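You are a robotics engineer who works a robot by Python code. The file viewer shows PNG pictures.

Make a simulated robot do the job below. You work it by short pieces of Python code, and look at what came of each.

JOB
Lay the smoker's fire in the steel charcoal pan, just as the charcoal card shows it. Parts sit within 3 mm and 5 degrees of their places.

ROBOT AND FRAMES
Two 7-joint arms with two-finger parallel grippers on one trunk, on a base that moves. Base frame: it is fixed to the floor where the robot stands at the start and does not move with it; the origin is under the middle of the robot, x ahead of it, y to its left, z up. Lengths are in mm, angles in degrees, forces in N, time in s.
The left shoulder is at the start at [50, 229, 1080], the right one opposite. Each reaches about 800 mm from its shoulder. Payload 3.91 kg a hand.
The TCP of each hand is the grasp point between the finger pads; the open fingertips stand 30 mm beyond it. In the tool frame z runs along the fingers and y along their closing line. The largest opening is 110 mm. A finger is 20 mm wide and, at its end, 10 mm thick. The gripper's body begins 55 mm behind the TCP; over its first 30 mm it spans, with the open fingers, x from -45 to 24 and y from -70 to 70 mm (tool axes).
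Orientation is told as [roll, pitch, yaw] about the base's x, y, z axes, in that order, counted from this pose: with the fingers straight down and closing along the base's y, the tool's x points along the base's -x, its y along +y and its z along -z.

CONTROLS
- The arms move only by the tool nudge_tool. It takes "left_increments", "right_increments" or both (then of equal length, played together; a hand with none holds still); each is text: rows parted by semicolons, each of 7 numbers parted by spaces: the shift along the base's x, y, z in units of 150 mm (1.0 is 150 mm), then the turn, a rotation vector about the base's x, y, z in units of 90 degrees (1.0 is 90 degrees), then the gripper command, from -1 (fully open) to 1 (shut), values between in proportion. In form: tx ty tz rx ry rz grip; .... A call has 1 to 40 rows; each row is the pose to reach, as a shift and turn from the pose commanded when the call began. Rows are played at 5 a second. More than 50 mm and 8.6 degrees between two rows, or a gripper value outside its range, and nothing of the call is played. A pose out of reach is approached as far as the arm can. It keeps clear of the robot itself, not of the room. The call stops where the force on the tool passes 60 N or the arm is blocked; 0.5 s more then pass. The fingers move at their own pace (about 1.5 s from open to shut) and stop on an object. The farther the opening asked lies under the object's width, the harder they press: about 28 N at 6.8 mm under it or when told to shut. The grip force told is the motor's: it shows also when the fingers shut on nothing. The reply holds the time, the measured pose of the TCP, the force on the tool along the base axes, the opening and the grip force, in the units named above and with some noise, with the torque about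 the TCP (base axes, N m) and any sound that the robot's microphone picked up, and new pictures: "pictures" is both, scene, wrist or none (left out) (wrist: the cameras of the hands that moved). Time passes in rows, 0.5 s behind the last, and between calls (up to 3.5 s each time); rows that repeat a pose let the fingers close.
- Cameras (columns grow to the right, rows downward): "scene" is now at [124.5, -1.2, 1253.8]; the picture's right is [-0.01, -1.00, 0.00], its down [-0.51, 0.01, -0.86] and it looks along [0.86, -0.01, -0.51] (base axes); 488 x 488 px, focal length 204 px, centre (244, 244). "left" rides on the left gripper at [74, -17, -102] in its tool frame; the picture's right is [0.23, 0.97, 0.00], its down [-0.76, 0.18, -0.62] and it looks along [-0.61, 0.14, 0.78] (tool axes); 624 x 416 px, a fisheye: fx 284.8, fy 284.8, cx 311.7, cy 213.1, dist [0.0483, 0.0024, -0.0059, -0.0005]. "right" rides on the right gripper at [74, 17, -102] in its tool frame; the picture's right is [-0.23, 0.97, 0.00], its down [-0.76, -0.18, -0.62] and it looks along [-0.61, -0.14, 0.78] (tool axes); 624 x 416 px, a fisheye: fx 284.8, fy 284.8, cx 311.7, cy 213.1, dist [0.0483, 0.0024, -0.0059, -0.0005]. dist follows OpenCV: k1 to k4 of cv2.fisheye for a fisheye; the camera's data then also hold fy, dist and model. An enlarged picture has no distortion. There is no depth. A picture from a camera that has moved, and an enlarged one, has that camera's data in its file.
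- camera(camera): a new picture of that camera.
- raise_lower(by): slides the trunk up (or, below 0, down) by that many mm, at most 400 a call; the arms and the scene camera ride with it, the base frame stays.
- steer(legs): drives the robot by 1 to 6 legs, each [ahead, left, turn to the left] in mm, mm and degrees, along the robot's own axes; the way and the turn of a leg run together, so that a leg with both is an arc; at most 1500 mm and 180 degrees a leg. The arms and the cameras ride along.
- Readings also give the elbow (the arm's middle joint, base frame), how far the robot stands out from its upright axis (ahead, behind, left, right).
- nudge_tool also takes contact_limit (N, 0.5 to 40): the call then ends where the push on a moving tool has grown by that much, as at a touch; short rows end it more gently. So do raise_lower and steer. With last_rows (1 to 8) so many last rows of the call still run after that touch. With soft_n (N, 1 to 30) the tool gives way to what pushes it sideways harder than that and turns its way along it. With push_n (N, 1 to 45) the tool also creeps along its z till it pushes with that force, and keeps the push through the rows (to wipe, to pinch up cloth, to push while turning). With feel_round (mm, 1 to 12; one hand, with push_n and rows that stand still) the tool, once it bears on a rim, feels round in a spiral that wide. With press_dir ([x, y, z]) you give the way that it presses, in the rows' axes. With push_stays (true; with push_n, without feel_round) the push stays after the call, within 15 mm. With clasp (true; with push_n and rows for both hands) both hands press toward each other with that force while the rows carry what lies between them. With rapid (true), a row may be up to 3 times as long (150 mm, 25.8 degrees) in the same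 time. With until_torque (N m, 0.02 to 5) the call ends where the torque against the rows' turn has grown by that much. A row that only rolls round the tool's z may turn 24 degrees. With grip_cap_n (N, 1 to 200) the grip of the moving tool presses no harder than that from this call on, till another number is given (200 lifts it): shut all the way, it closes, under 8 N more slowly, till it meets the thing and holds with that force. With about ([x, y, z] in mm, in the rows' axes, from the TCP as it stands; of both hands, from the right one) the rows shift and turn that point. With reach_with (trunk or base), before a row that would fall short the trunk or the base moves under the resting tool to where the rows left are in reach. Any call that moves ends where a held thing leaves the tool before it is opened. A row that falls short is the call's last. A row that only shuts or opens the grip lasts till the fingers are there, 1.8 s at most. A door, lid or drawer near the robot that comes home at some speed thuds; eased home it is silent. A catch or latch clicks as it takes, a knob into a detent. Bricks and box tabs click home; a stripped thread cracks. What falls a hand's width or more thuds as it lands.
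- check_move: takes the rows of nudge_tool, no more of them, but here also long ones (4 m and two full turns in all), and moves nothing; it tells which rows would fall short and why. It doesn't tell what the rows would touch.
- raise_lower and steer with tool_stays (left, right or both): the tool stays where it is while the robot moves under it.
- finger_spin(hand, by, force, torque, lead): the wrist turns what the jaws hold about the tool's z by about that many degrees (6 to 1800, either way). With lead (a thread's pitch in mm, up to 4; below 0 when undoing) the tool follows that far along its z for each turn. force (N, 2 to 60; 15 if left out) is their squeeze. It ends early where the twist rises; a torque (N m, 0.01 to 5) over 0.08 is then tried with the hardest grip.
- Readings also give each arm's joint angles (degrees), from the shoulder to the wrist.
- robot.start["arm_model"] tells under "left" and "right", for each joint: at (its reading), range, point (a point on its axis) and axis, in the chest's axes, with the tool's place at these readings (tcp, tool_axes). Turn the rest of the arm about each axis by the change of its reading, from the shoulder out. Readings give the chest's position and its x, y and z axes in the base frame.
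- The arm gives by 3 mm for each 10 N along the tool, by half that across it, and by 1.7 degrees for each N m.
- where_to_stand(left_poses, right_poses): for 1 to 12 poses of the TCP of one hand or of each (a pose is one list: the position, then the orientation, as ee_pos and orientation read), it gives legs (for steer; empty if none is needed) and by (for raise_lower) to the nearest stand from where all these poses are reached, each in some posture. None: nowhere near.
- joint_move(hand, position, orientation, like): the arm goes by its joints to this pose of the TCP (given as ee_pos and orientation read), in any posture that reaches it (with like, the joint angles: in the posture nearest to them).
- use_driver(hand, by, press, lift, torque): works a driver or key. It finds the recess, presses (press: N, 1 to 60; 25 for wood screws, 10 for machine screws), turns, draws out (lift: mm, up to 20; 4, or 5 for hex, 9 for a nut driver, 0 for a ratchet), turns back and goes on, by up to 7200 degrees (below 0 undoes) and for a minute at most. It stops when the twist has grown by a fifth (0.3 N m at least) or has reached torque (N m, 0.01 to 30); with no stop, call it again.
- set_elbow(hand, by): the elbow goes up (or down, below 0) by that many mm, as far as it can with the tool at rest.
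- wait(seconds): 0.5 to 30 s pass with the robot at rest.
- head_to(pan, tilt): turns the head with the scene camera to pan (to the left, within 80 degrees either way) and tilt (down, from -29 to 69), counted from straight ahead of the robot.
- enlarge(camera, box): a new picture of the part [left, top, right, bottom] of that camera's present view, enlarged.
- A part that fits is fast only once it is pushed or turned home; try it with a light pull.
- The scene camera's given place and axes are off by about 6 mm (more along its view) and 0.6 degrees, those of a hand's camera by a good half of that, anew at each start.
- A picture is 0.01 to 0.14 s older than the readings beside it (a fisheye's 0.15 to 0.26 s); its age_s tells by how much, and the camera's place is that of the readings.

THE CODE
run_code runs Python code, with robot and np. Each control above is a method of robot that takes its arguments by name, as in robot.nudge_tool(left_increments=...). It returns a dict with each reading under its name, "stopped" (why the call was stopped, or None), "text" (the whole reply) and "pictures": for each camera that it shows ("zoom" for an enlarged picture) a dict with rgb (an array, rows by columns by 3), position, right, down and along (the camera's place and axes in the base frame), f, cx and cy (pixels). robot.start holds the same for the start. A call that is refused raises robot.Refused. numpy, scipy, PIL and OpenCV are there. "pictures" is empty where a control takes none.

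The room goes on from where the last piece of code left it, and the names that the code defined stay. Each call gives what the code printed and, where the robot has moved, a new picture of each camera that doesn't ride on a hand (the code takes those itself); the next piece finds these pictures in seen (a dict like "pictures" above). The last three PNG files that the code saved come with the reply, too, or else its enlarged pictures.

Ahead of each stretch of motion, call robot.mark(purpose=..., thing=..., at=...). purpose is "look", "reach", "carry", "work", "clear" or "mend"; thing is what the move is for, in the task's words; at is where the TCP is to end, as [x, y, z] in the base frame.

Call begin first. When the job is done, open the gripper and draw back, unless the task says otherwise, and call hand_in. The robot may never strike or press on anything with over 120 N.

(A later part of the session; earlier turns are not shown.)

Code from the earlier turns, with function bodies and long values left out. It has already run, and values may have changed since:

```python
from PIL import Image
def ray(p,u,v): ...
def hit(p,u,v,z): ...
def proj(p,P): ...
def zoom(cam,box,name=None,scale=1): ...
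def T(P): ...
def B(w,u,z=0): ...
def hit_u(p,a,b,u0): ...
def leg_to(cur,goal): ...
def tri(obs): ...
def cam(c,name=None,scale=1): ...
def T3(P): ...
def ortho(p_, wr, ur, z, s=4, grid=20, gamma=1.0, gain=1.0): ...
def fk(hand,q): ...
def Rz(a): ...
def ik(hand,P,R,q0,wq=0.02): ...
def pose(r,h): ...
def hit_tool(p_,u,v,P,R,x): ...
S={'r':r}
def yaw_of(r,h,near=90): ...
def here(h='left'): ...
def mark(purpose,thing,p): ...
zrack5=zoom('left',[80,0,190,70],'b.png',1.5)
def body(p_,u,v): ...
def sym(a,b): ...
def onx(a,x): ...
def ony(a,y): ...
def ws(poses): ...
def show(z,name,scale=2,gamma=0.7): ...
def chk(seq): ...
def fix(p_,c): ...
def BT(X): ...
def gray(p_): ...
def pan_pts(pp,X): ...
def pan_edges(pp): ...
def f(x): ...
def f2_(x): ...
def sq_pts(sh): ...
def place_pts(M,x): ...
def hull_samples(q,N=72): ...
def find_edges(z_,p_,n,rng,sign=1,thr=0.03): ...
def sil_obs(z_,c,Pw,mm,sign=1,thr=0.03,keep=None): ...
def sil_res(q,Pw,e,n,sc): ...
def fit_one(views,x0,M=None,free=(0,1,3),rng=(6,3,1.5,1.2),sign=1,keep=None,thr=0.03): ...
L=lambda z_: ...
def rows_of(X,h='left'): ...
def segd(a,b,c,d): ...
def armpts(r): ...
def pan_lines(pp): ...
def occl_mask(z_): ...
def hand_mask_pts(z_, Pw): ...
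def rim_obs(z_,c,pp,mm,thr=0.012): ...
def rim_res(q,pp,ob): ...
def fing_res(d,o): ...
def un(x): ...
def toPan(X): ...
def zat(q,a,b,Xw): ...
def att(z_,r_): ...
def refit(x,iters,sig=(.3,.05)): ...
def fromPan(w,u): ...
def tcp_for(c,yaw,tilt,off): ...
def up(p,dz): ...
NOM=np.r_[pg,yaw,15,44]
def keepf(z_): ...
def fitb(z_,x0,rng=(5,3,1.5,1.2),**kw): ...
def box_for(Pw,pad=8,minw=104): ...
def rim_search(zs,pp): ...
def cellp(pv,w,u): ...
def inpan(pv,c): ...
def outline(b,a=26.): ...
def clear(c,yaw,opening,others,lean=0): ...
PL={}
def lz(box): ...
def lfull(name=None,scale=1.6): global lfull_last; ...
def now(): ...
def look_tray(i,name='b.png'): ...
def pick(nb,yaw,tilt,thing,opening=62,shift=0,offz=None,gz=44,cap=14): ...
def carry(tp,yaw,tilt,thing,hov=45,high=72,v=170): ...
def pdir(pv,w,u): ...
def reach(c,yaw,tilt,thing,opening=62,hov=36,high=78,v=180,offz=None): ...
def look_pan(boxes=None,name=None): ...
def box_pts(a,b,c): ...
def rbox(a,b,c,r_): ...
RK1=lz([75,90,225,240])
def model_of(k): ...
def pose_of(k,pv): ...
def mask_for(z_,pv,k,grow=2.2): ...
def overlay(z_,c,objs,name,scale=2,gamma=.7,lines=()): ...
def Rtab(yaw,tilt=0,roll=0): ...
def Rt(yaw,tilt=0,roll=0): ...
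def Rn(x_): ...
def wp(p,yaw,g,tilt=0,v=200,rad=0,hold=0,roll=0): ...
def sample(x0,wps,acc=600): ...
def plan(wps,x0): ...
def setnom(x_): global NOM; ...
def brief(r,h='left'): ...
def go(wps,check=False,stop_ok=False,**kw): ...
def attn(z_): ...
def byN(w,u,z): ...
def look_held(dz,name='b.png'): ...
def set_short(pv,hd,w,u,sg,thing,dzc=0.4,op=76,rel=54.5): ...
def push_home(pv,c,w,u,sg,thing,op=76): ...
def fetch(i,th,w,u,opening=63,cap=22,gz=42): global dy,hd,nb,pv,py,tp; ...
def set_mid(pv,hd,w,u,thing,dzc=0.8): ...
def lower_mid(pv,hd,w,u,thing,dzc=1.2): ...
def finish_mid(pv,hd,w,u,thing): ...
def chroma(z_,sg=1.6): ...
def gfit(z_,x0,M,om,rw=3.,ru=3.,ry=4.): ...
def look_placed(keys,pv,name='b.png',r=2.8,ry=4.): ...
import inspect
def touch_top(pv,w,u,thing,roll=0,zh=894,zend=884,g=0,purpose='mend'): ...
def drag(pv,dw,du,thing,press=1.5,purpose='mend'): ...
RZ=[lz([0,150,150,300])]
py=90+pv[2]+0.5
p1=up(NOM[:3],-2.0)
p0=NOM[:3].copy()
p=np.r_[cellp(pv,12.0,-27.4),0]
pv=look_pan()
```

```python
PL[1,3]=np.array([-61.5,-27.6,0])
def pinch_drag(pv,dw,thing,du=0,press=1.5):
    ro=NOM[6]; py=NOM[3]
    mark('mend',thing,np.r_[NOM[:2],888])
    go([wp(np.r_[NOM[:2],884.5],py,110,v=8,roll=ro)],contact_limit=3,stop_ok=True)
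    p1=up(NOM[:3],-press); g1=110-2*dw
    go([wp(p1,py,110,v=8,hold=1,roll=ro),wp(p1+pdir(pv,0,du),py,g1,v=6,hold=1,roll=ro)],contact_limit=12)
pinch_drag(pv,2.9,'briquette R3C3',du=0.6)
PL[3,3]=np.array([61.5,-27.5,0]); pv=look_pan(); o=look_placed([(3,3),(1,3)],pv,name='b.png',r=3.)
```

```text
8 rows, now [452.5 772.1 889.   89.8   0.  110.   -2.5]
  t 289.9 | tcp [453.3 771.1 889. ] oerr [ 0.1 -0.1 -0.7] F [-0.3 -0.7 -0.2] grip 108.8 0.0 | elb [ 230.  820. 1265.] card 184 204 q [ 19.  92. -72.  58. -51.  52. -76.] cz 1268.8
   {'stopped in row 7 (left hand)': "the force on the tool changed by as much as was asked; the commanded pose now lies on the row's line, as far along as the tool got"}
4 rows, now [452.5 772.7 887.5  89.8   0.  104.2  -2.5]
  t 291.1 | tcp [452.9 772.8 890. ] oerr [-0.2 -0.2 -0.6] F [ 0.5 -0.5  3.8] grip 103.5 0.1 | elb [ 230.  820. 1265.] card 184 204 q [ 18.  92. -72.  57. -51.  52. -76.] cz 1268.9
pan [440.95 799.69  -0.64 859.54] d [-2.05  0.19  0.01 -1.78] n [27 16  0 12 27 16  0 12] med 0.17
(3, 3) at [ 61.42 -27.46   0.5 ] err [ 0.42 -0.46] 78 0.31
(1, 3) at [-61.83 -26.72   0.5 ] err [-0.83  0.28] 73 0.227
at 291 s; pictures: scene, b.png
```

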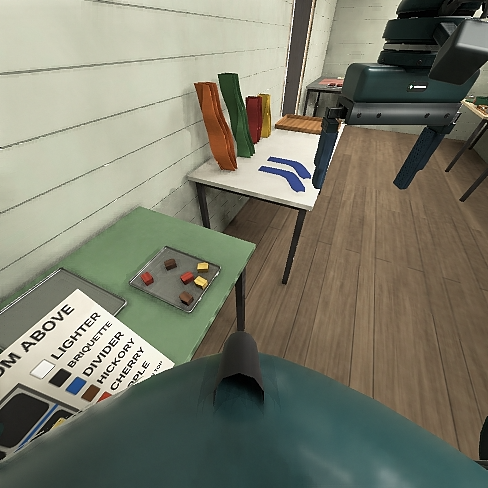

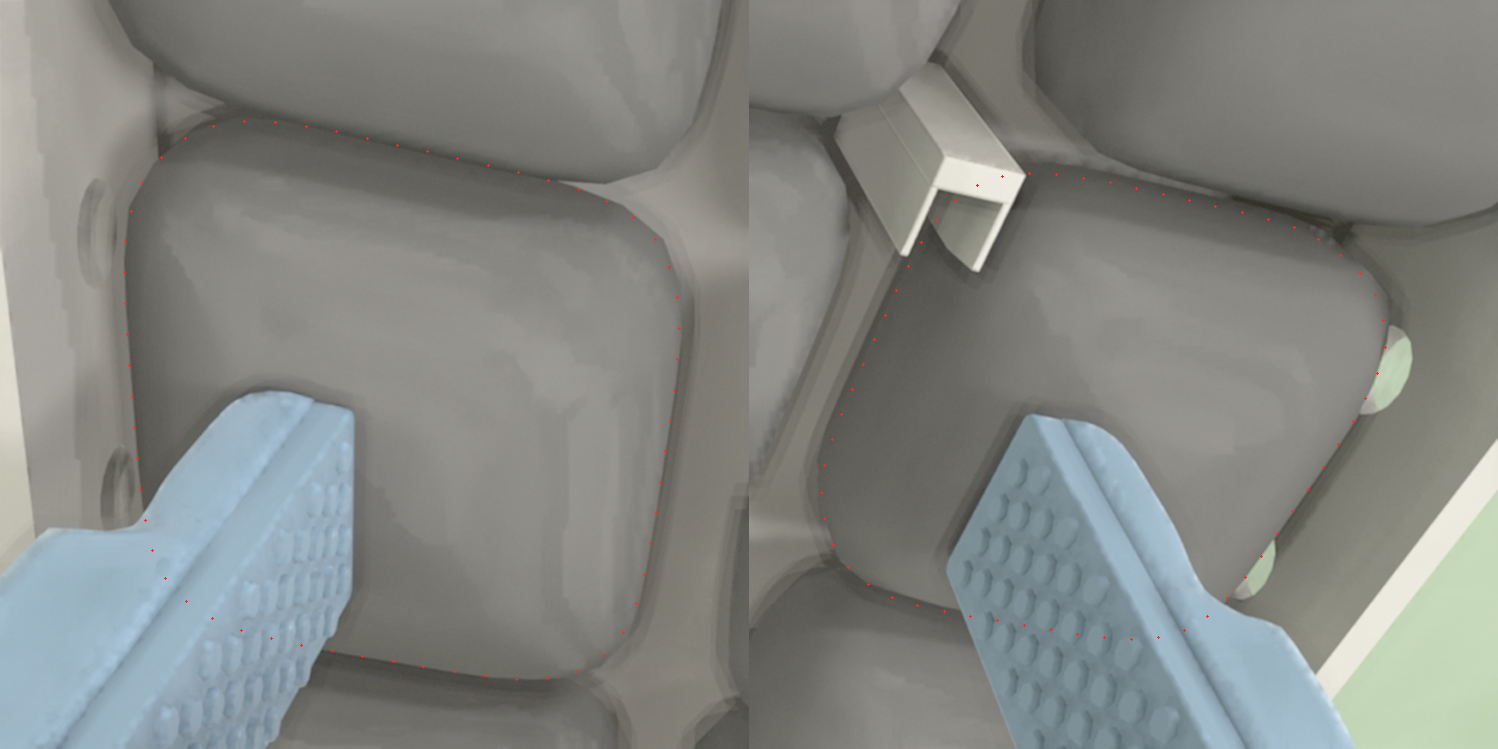

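```python
pn=pv.copy(); pn[0]=441.8
p0=NOM[:3].copy(); p=np.r_[cellp(pn,-12.5,-83),0]
mark('mend','briquette R1C4',up(p,888))
go([wp(up(p0,11),py,NOM[5],v=25,rad=4,roll=-2.5),wp(up(p,899),py,110,v=70,rad=4,roll=2.5),wp(up(p,895),py,110,v=25,roll=2.5)])
pv=look_pan(); o=look_placed([(1,4),(3,4),(3,3),(2,4)],pv,name='b.png',r=3.); print(inpan(pv,NOM))
```

```text
7 rows, now [428.4 716.8 895.   89.8   0.  110.    2.5]
  t 292.9 | tcp [428.6 715.6 895.7] oerr [-0.1  0.2 -0.5] F [-0.  -0.5  0. ] grip 109.9 0.1 | elb [ 228.  825. 1290.] card 200 212 q [ 18.  97. -67.  75. -67.  44. -55.] cz 1268.9
pan [440.6  799.09  -0.56 858.57] d [-2.4  -0.41  0.09 -2.75] n [36  8  0  6 39  9  0  7] med 0.12
(1, 4) at [-61.92 -82.39  -1.07] err [-0.92 -1.39] 61 0.306
(3, 4) at [ 62.3  -79.19   1.12] err [1.3  1.81] 59 0.212
(3, 3) at [ 60.65 -26.91   0.5 ] err [-0.35  0.09] 54 0.273
(2, 4) at [ -0.01 -79.81   0.5 ] err [-0.01  1.19] 83 0.285
[-11.42 -82.38]
at 293 s; pictures: scene, b.png
```

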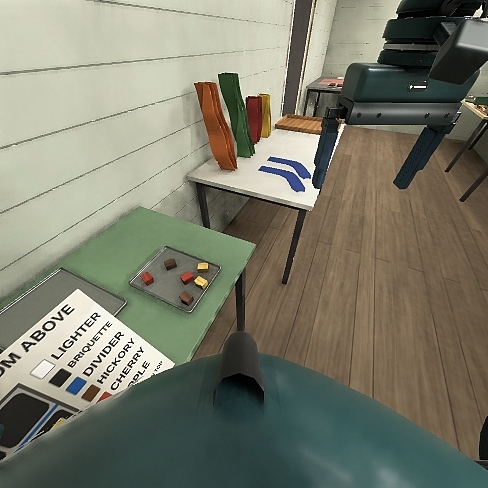

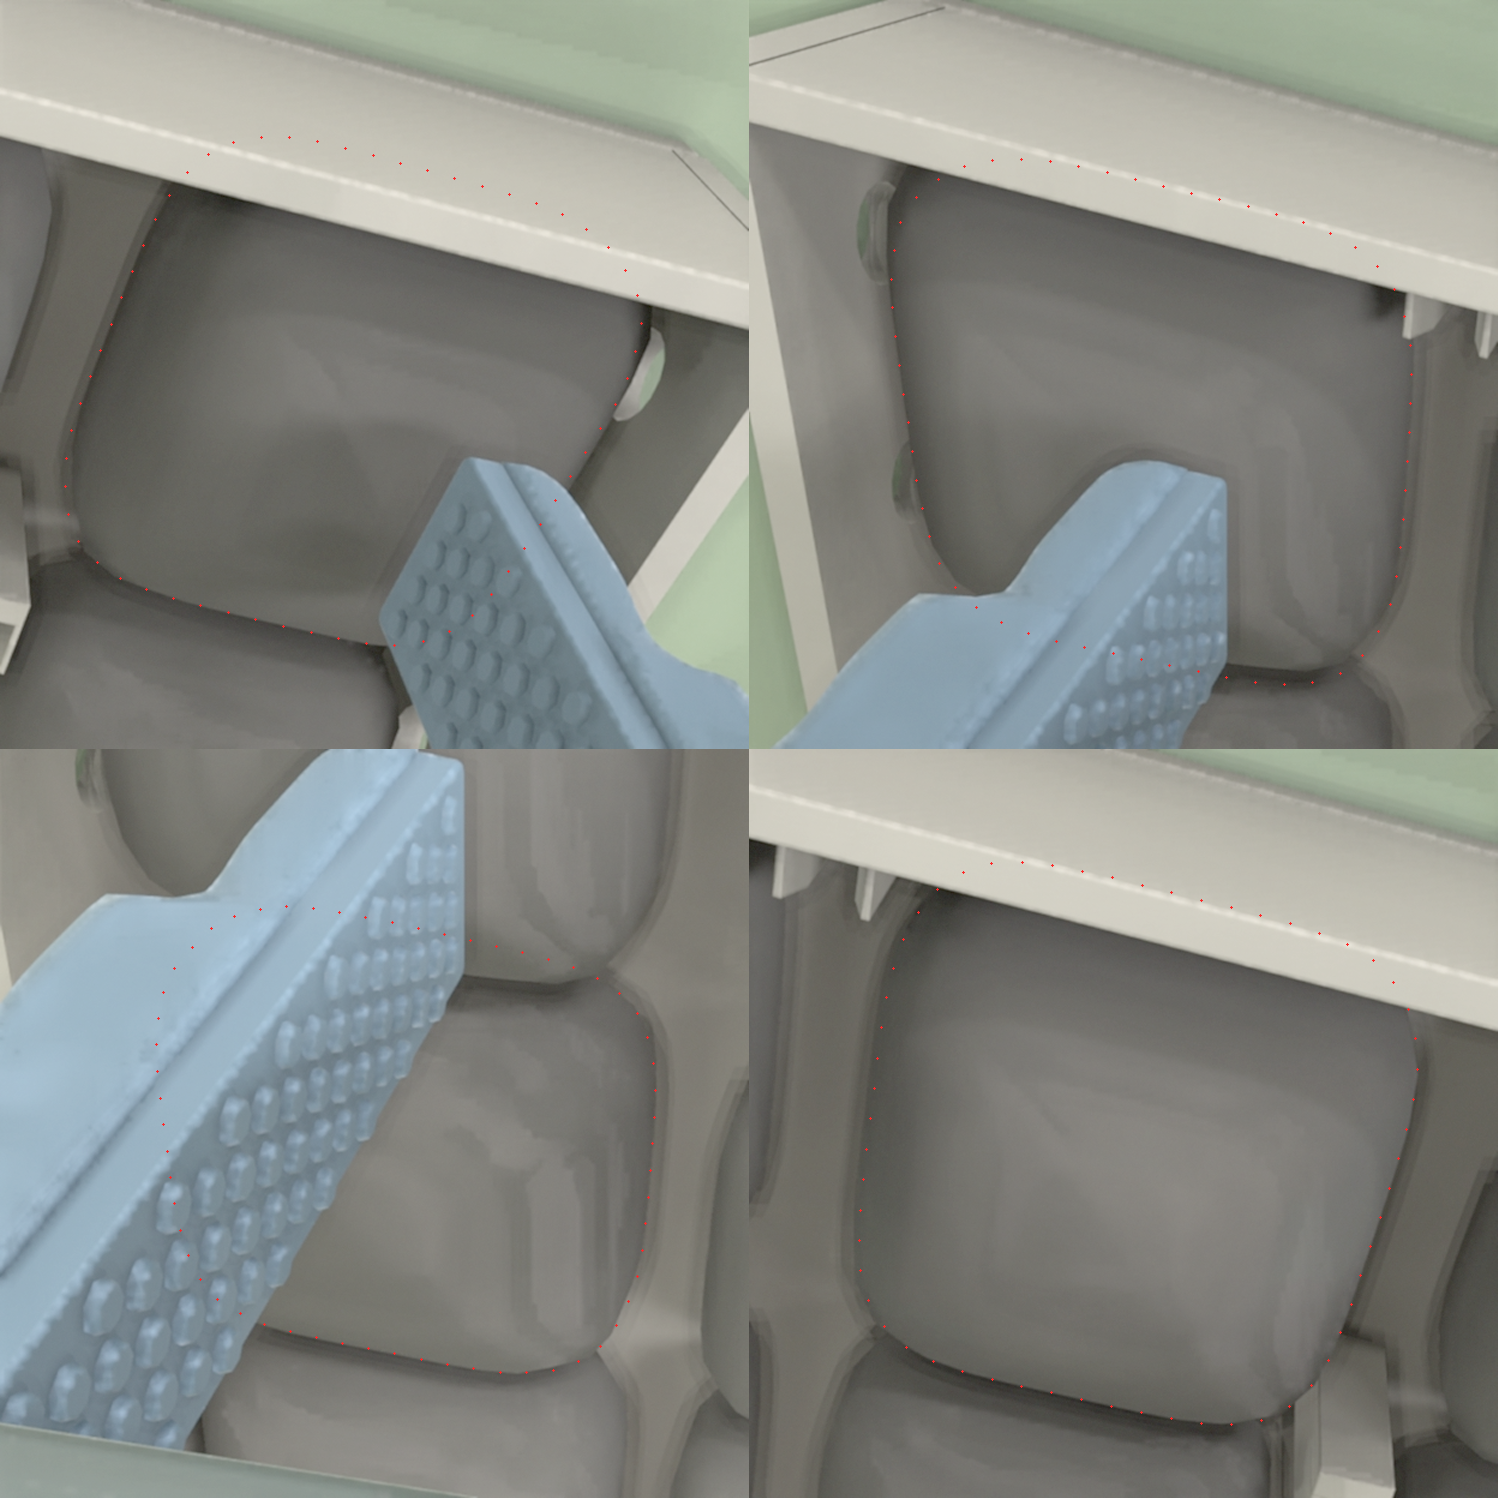

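```python
pinch_drag(pv,2.1,'briquette R1C4',du=2.0)
PL[1,4]=np.array([-61,-81.3,0]); pv=look_pan(); o=look_placed([(1,4)],pv,name=None,r=3.)
p0=NOM[:3].copy(); p=np.r_[cellp(pn,-12.5,27.3),0]
mark('mend','briquette R1C2',up(p,888))
go([wp(up(p0,11),py,NOM[5],v=25,rad=4,roll=2.5),wp(up(p,900),py,110,v=90,rad=4,roll=2.5),wp(up(p,895),py,110,v=25,roll=2.5)])
lfull('a.png'); pv=look_pan(); o=look_placed([(1,2),(3,2),(2,2),(1,3)],pv,name='b.png',r=3.); print(inpan(pv,NOM))
```

```text
7 rows, now [428.4 716.8 889.   89.8   0.  110.    2.5]
  t 294.7 | tcp [429.2 714.6 889.5] oerr [-0.1  0.2 -0.6] F [-0.3 -0.5 -0.2] grip 109.9 0.1 | elb [ 227.  821. 1281.] card 195 206 q [ 18.  96. -67.  74. -67.  44. -56.] cz 1268.8
   {'stopped in row 7 (left hand)': "the force on the tool changed by as much as was asked; the commanded pose now lies on the row's line, as far along as the tool got"}
5 rows, now [428.4 718.8 887.5  89.8   0.  105.8   2.5]
  t 295.9 | tcp [429.8 718.  889.4] oerr [-0.1  0.7 -0.5] F [ 1.1 -1.   3. ] grip 105.5 0.1 | elb [ 231.  823. 1280.] card 194 208 q [ 18.  96. -67.  73. -65.  44. -57.] cz 1268.9
pan [442.06 800.63  -0.54 860.24] d [-0.94  1.13  0.11 -1.09] n [35 13  0  5 34 12  0  6] med 0.12
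(1, 4) at [-60.56 -81.1   -1.  ] err [ 0.44 -0.1 ] 61 0.297
9 rows, now [429.6 827.1 895.   89.8   0.  110.    2.5]
  t 298.0 | tcp [429.5 827.  893.8] oerr [ 0.   0.3 -0.6] F [ 0.6 -1.  -0.6] grip 108.6 0.1 | elb [ 220.  836. 1309.] card 212 217 q [ 20. 101. -87.  68. -38.  38. -85.] cz 1268.9
pan [441.7  799.51  -0.71 859.2 ] d [-1.3   0.01 -0.06 -2.13] n [ 0 21  0  0  0 21  0  4] med 0.09
(1, 2) at [-61.31  26.78  -0.5 ] err [-0.31 -0.22] 83 0.274
(3, 2) at [60.87 28.3   0.5 ] err [-0.13  1.3 ] 99 0.257
(2, 2) at [ 2.07 27.45 -1.  ] err [2.07 0.45] 94 0.264
(1, 3) at [-59.58 -27.5    0.5 ] err [ 1.42 -0.5 ] 114 0.307
[-12.44  27.46]
at 298 s; pictures: scene, a.png, b.png
```

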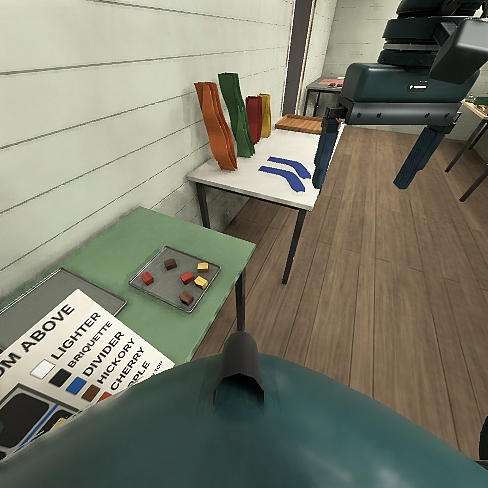

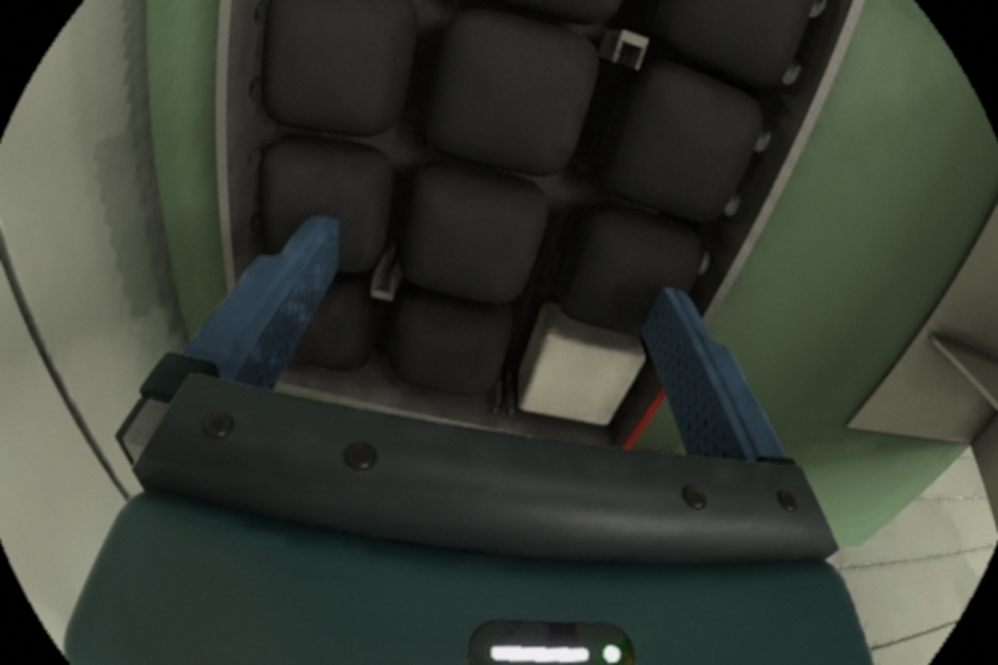

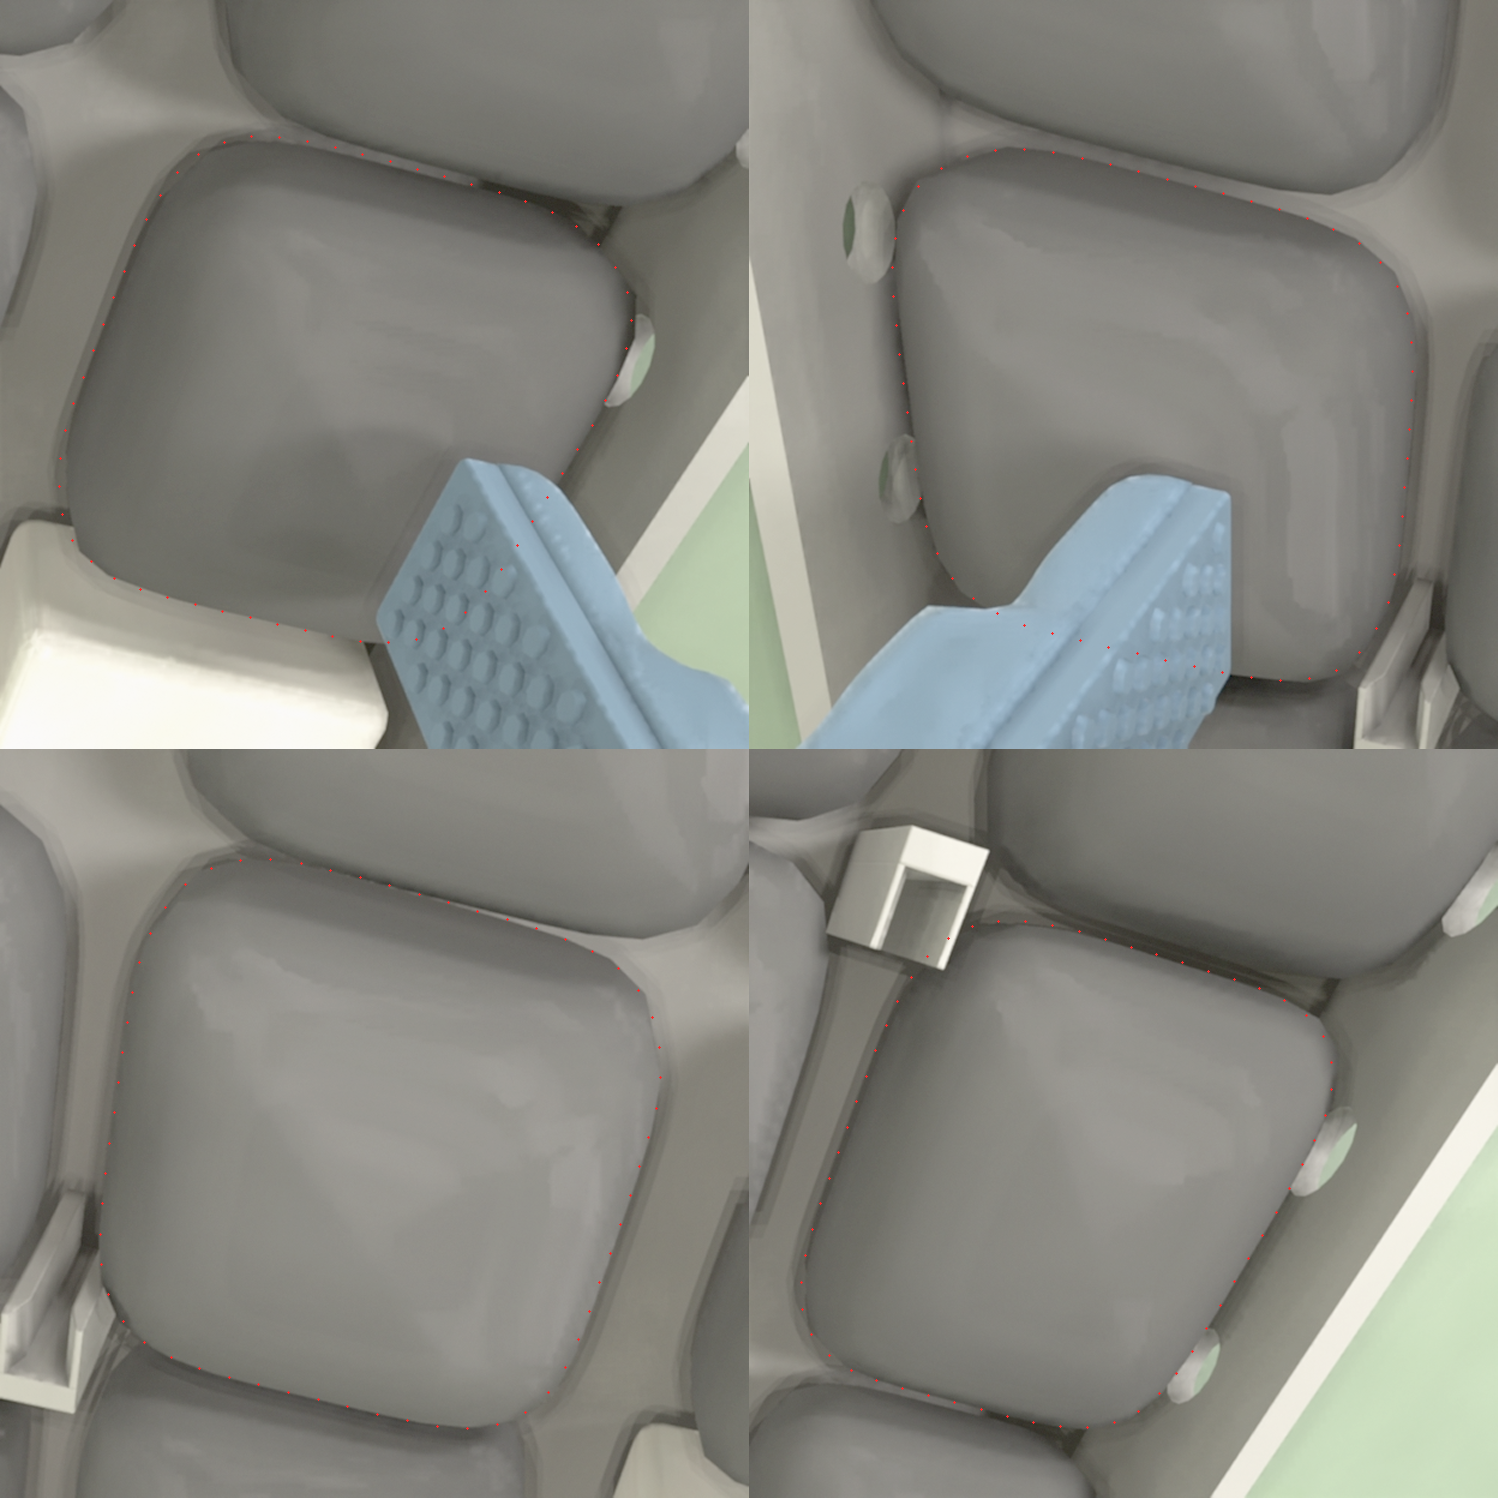

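```python
src=inspect.getsource(rim_search).replace('np.arange(-2,2.1,1)','np.arange(-4,4.1,.8)').replace('for dw in np.arange(-3,3.1,.5)','for dw in np.arange(-4.5,3.6,.5)').replace('for du in np.arange(-3,3.1,.5)','for du in np.arange(-3,3.1,.75)')
exec(src)
pv=look_pan(); o=look_placed([(1,2),(3,2),(2,2),(1,3),(2,3),(3,3),(1,1),(2,1)],pv,name=None,r=3.); print(inpan(pv,NOM))
```

```text
pan [442.47 799.5   -0.58 858.06] d [-0.53  0.    0.07 -3.27] n [ 0 21  0 19  0 21  0 19] med 0.08
(1, 2) at [-62.4   27.65  -0.5 ] err [-1.4   0.65] 86 0.269
(3, 2) at [60.35 28.54 -0.5 ] err [-0.65  1.54] 99 0.255
(2, 2) at [ 1.15 28.   -0.5 ] err [1.15 1.  ] 99 0.26
(1, 3) at [-61.14 -27.28   0.5 ] err [-0.14 -0.28] 115 0.286
(2, 3) at [ -0.21 -26.3    0.5 ] err [-0.21  0.7 ] 120 0.256
(3, 3) at [ 60.61 -26.79   0.5 ] err [-0.39  0.21] 106 0.231
(1, 1) at [-60.93  83.12   0.24] err [0.07 2.12] 90 0.469
(2, 1) at [ 0.93 84.2   1.82] err [0.93 3.2 ] 89 0.175
[-13.14  27.49]
at 298 s; pictures: 956_zoom.png, 957_zoom.png, 958_zoom.png
```

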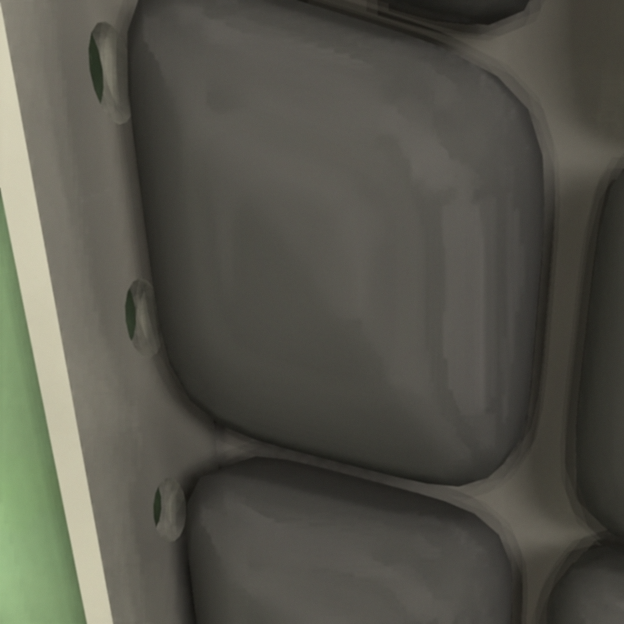

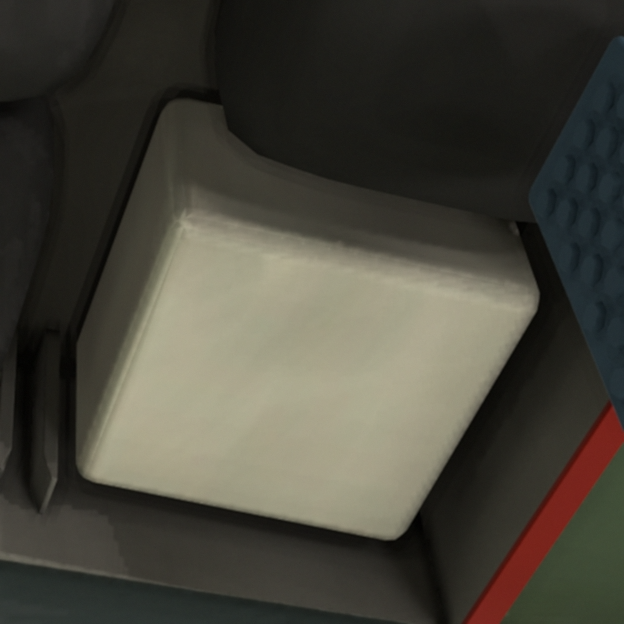

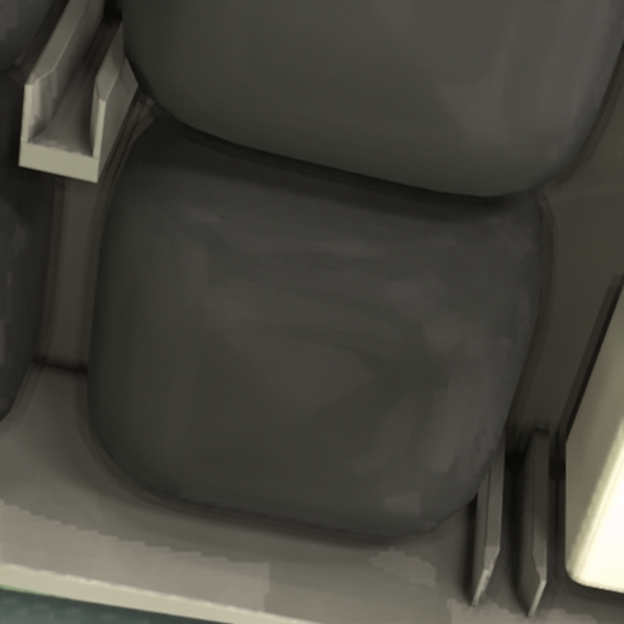

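```python
pinch_drag(pv,2.1,'briquette R1C2')
PL[1,2]=np.array([-61,27.2,0]); PL[3,3]=np.array([60.8,-27.3,0]); PL[1,3]=np.array([-61.4,-27.6,0]); pv=look_pan(); o=look_placed([(1,2),(3,2)],pv,name=None,r=3.)
show(RZ[0],'a.png',1.5,0.7)
for n in ['zl2','zrack5','RK1']:
    z_=globals()[n]; print(n,type(z_), T3(np.array(z_['position'])) if isinstance(z_,dict) else len(z_))
```

```text
7 rows, now [429.6 827.1 888.8  89.8   0.  110.    2.5]
  t 299.9 | tcp [429.9 826.7 888.8] oerr [-0.1  0.5 -0.5] F [-0.  -0.5  0.6] grip 108.6 0.0 | elb [ 219.  834. 1299.] card 206 211 q [ 19. 100. -87.  67. -37.  37. -85.] cz 1268.8
   {'stopped in row 7 (left hand)': "the force on the tool changed by as much as was asked; the commanded pose now lies on the row's line, as far along as the tool got"}
4 rows, now [429.6 827.1 887.3  89.8   0.  105.8   2.5]
  t 301.0 | tcp [429.5 827.  888.7] oerr [ 0.1  0.4 -0.5] F [0.8 0.4 4.6] grip 105.7 0.1 | elb [ 219.  834. 1299.] card 206 211 q [ 19. 100. -87.  67. -38.  37. -84.] cz 1268.9
pan [443.26 799.44  -0.68 859.8 ] d [ 0.26 -0.06 -0.03 -1.53] n [ 5 22  0 16 13 21  0 20] med 0.08
(1, 2) at [-61.6   27.39   0.  ] err [-0.6   0.39] 84 0.267
(3, 2) at [60.23 28.01 -0.5 ] err [-0.77  1.01] 81 0.233
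zl2 <class 'dict'> [ -90.41  749.72 1447.96]
zrack5 <class 'dict'> [  93.93  750.99 1329.8 ]
RK1 <class 'dict'> [ 456.22  886.72 1017.24]
at 301 s; pictures: scene, a.png
```

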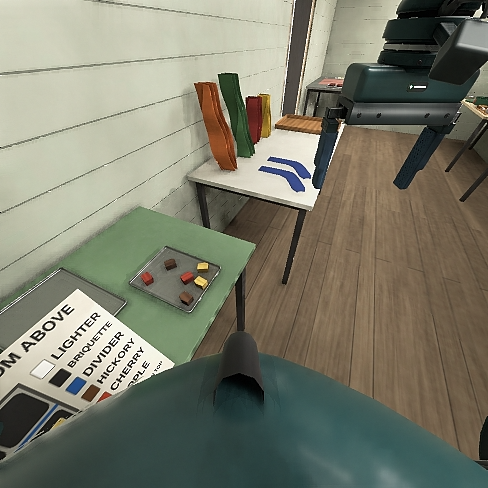

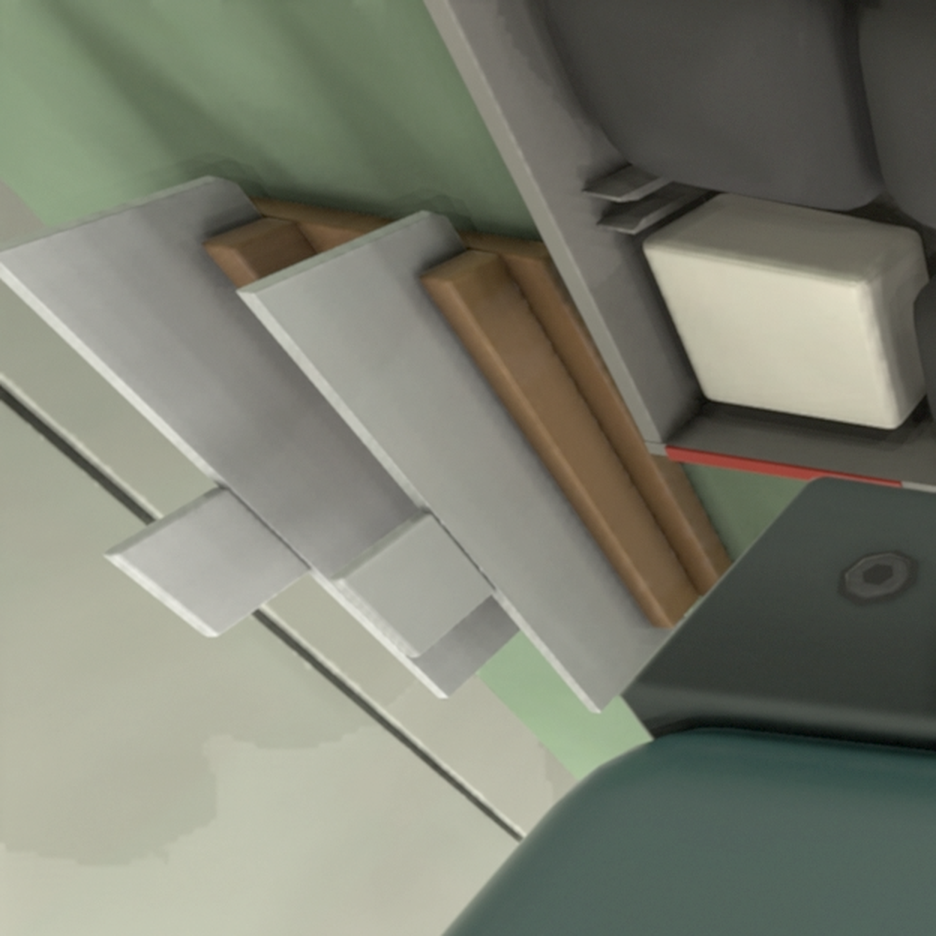

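```python
show(RK1,'b.png',1.5,0.7); show(zrack5,'c.png',1.5,0.7); print(RK1['rgb'].shape,zrack5['rgb'].shape, RZ[0]['rgb'].shape)
```

```text
(624, 624, 3) (624, 624, 3) (624, 624, 3)
at 301 s; pictures: b.png, c.png
```

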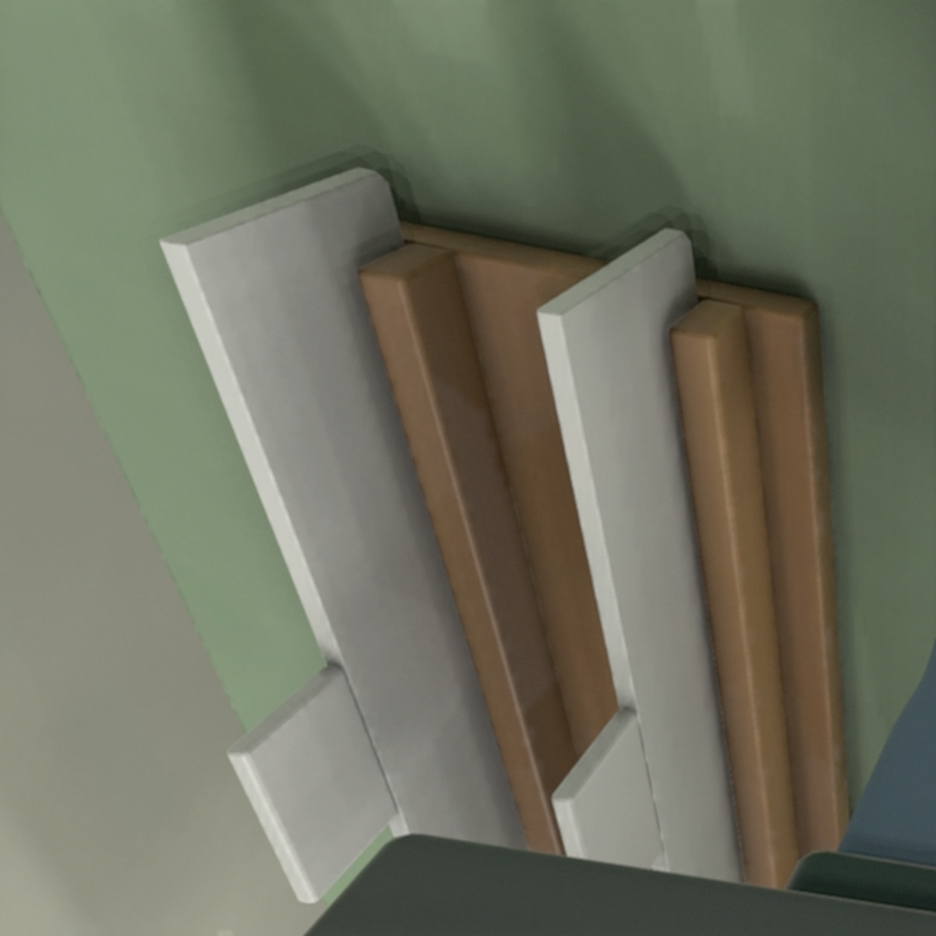

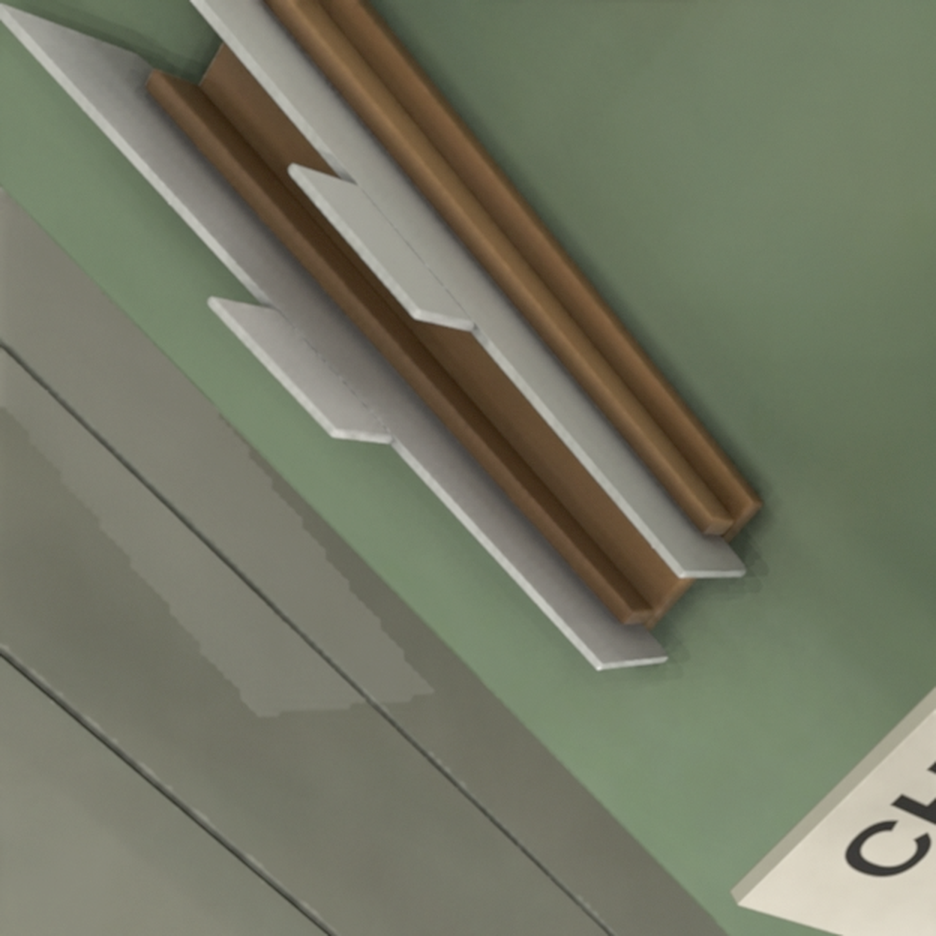

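```python
qa,qb,qc=fix(RZ[0],'left'),fix(RK1,'left'),fix(zrack5,'left')
def T(*obs):
    X,res=tri([(q,u/1.5,v/1.5) for q,u,v in obs]); return T3(X).round(1),res
print('A body far top',T((qa,248,292),(qb,550,314)))
print('A body far bot',T((qa,428,213),(qb,675,231)))
print('A tab far top',T((qa,337,582),(qb,562,797),(qc,293,168)))
print('A tab near top',T((qa,411,656),(qc,416,317)))
print('A tab far base',T((qa,423,512),(qb,626,708),(qc,350,180)))
print('A body near top',T((qa,596,711),(qc,682,575)))
print('B body far top',T((qb,174,243),(qc,2,8)))
print('B body far bot',T((qa,212,179),(qb,366,170)))
print('B tab far top',T((qa,111,556),(qb,238,753),(qc,212,300)))
print('B tab near top',T((qa,209,635),(qb,309,900),(qc,334,435)))
print('B body near top',T((qa,443,696),(qc,598,667)))
```

```text
A body far top (array([388.5, 969.1, 870.2]), array([1.3, 1.3]))
A body far bot (array([388.8, 969. , 833.8]), array([1.2, 1.2]))
A tab far top (array([323.1, 969.5, 890.9]), array([2.2, 2.1, 0.8]))
A tab near top (array([291.4, 969.7, 892.2]), array([1., 1.]))
A tab far base (array([324.7, 969.3, 870.6]), array([1.8, 1.7, 0.8]))
A body near top (array([227.2, 968.4, 870.4]), array([1.2, 1.2]))
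B body far top (array([ 387.9, 1014.9,  867.6]), array([0.3, 0.3]))
B body far bot (array([ 388.8, 1010.5,  835.7]), array([1.2, 1.2]))
B tab far top (array([ 322.6, 1013. ,  891.2]), array([2. , 2. , 0.9]))
B tab near top (array([ 291.7, 1013.4,  891. ]), array([1.7, 1.9, 1.3]))
B body near top (array([ 226.9, 1012.1,  871. ]), array([1.4, 1.4]))
at 301 s; pictures: none, as the robot has not moved
```

```python
th='far divider'; DA=np.array([307.5,969.3]); DB=np.array([307.3,1013.0])
p0=NOM[:3].copy(); pg=np.r_[DA,900.]
mark('reach',th,pg)
W_=[wp(up(p0,11),py,NOM[5],v=25,rad=4,roll=2.5),wp([p0[0]-5,p0[1]+5,952],py+5,90,v=110,rad=30),wp([*DA,952],180,24,v=170,rad=18),wp([*DA,930],180,24,v=60)]
go(W_); lfull('a.png'); z1=lz([210,10,450,250]); show(z1,'b.png',1.6,0.7)
```

```text
19 rows, now [307.5 969.3 930.  180.    0.   24.    0. ]
  t 305.3 | tcp [306.9 968.9 930.3] oerr [-0.1 -0.2 -0.6] F [ 0.3 -1.3 -0.2] grip 23.5 0.1 | elb [ 181.  869. 1376.] card 247 182 q [  24.  116. -118.   85.    2.   29.  -40.] cz 1268.9
at 305 s; pictures: scene, a.png, b.png
```

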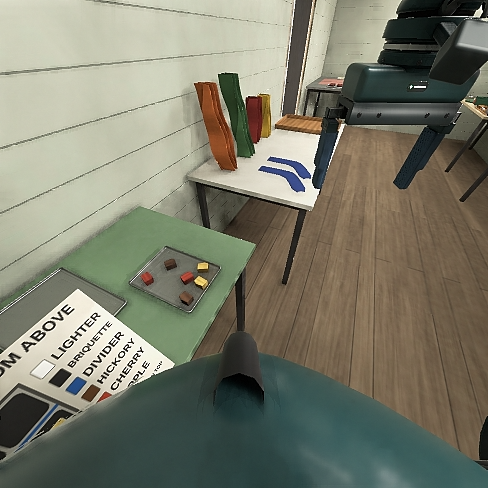

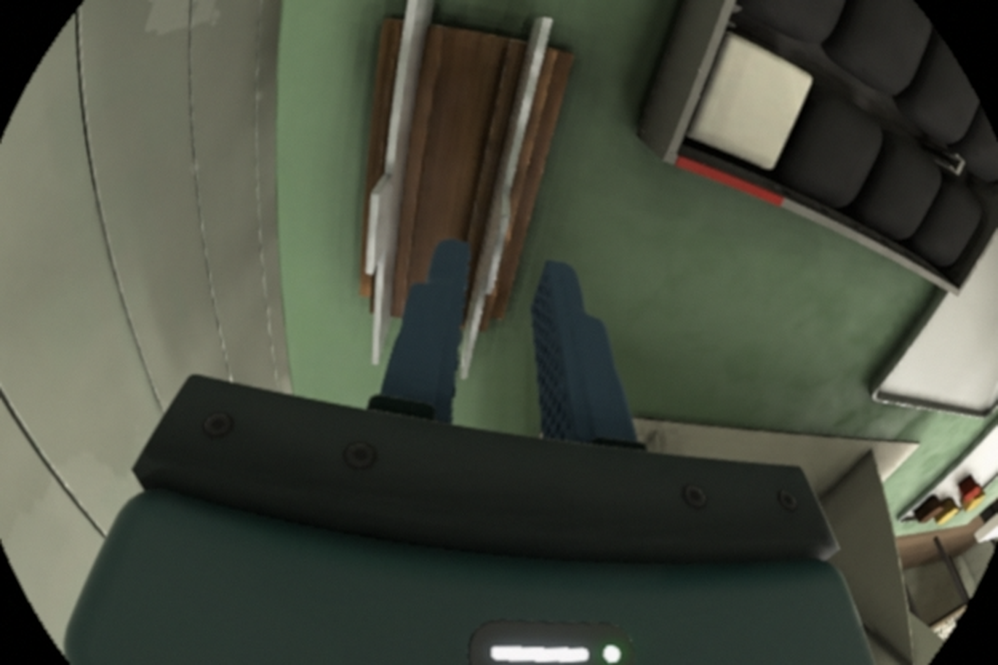

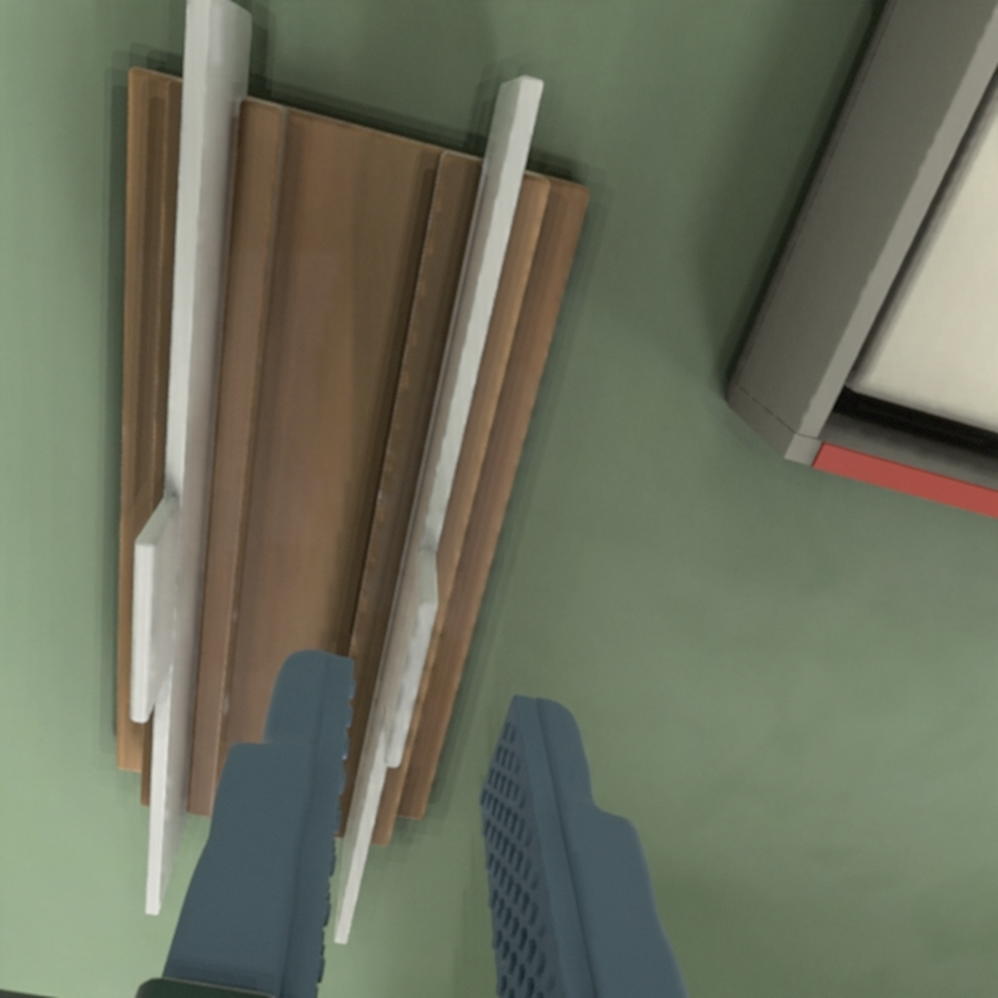

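```python
ZD1=z1; qd=fix(z1,'left')
def Hh(q,u,v,z,s=1.6): return T3(hit(q,u/s,v/s,z)).round(2)
for z in (869,870.3,871.5):
    a,b=Hh(qd,532,78,z),Hh(qd,341,942,z); print(z,a,b,np.linalg.norm(a-b).round(1),(a+b)/2)
for z in (890,891.3,892.5):
    a,b=Hh(qd,428,603,z),Hh(qd,393,767,z); print(z,a,b,np.linalg.norm(a-b).round(1),(a+b)/2)
k=1.5/1.6
print(T((qa,248,292),(qd,532*k,78*k)),T((qa,596,711),(qd,341*k,942*k)),T((qa,337,582),(qd,428*k,603*k)),T((qa,411,656),(qd,393*k,767*k)))
print('B',Hh(qd,153,913,870.3),Hh(qd,145,545,891.3),Hh(qd,140,720,891.3),Hh(qd,199,0,870.3))
z2=lz([285,5,389,109]); z3=lz([250,140,354,244])
Image.fromarray(np.hstack([z2['rgb'],z3['rgb']])).save('b.png')
```

```text
869 [388.99 973.88 869.  ] [229.92 969.79 869.  ] 159.1 [309.45 971.84 869.  ]
870.3 [388.93 973.99 870.3 ] [231.15 969.94 870.3 ] 157.8 [310.04 971.97 870.3 ]
871.5 [388.88 974.09 871.5 ] [232.29 970.07 871.5 ] 156.6 [310.58 972.08 871.5 ]
890 [324.33 972.19 890.  ] [293.52 970.95 890.  ] 30.8 [308.92 971.57 890.  ]
891.3 [324.87 972.33 891.3 ] [294.34 971.1  891.3 ] 30.6 [309.61 971.72 891.3 ]
892.5 [325.37 972.47 892.5 ] [295.11 971.24 892.5 ] 30.3 [310.24 971.86 892.5 ]
(array([387.2, 972.7, 868.4]), array([2.1, 2.1])) (array([227.1, 968.8, 868.3]), array([1.8, 1.8])) (array([322.2, 970.9, 890.4]), array([2.4, 2.4])) (array([292. , 970.1, 890.6]), array([1.8, 1.8]))
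B [ 230.07 1013.13  870.3 ] [ 323.92 1015.44  891.3 ] [ 293.59 1014.58  891.3 ] [ 386.54 1016.93  870.3 ]
at 305 s; pictures: b.png
```

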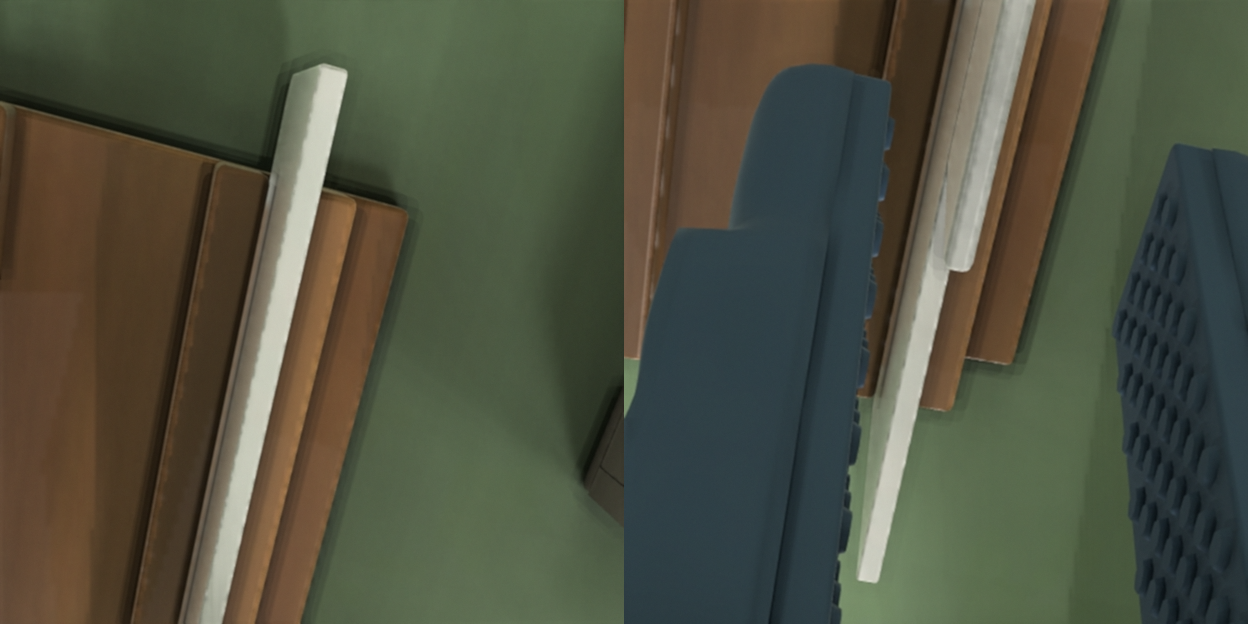

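```python
pg=np.array([308.6,971.6,897.]); yw=181.5
mark('reach',th,pg)
go([wp(up(pg,25),yw,16,v=25,rad=4),wp(pg,yw,16,v=25,hold=1)],contact_limit=5)
z2=lz([210,10,450,250]); show(z2,'b.png',1.6,0.7); ZD2=z2
```

```text
8 rows, now [308.6 971.6 897.  181.5   0.   16.    0. ]
  t 307.1 | tcp [309.3 971.2 896.2] oerr [-0.2 -0.2 -0.7] F [ 0.7 -0.3  0.6] grip 16.4 0.2 | elb [ 190.  870. 1343.] card 233 169 q [  30.  110. -124.   80.    6.   27.  -41.] cz 1268.9
at 307 s; pictures: scene, b.png
```

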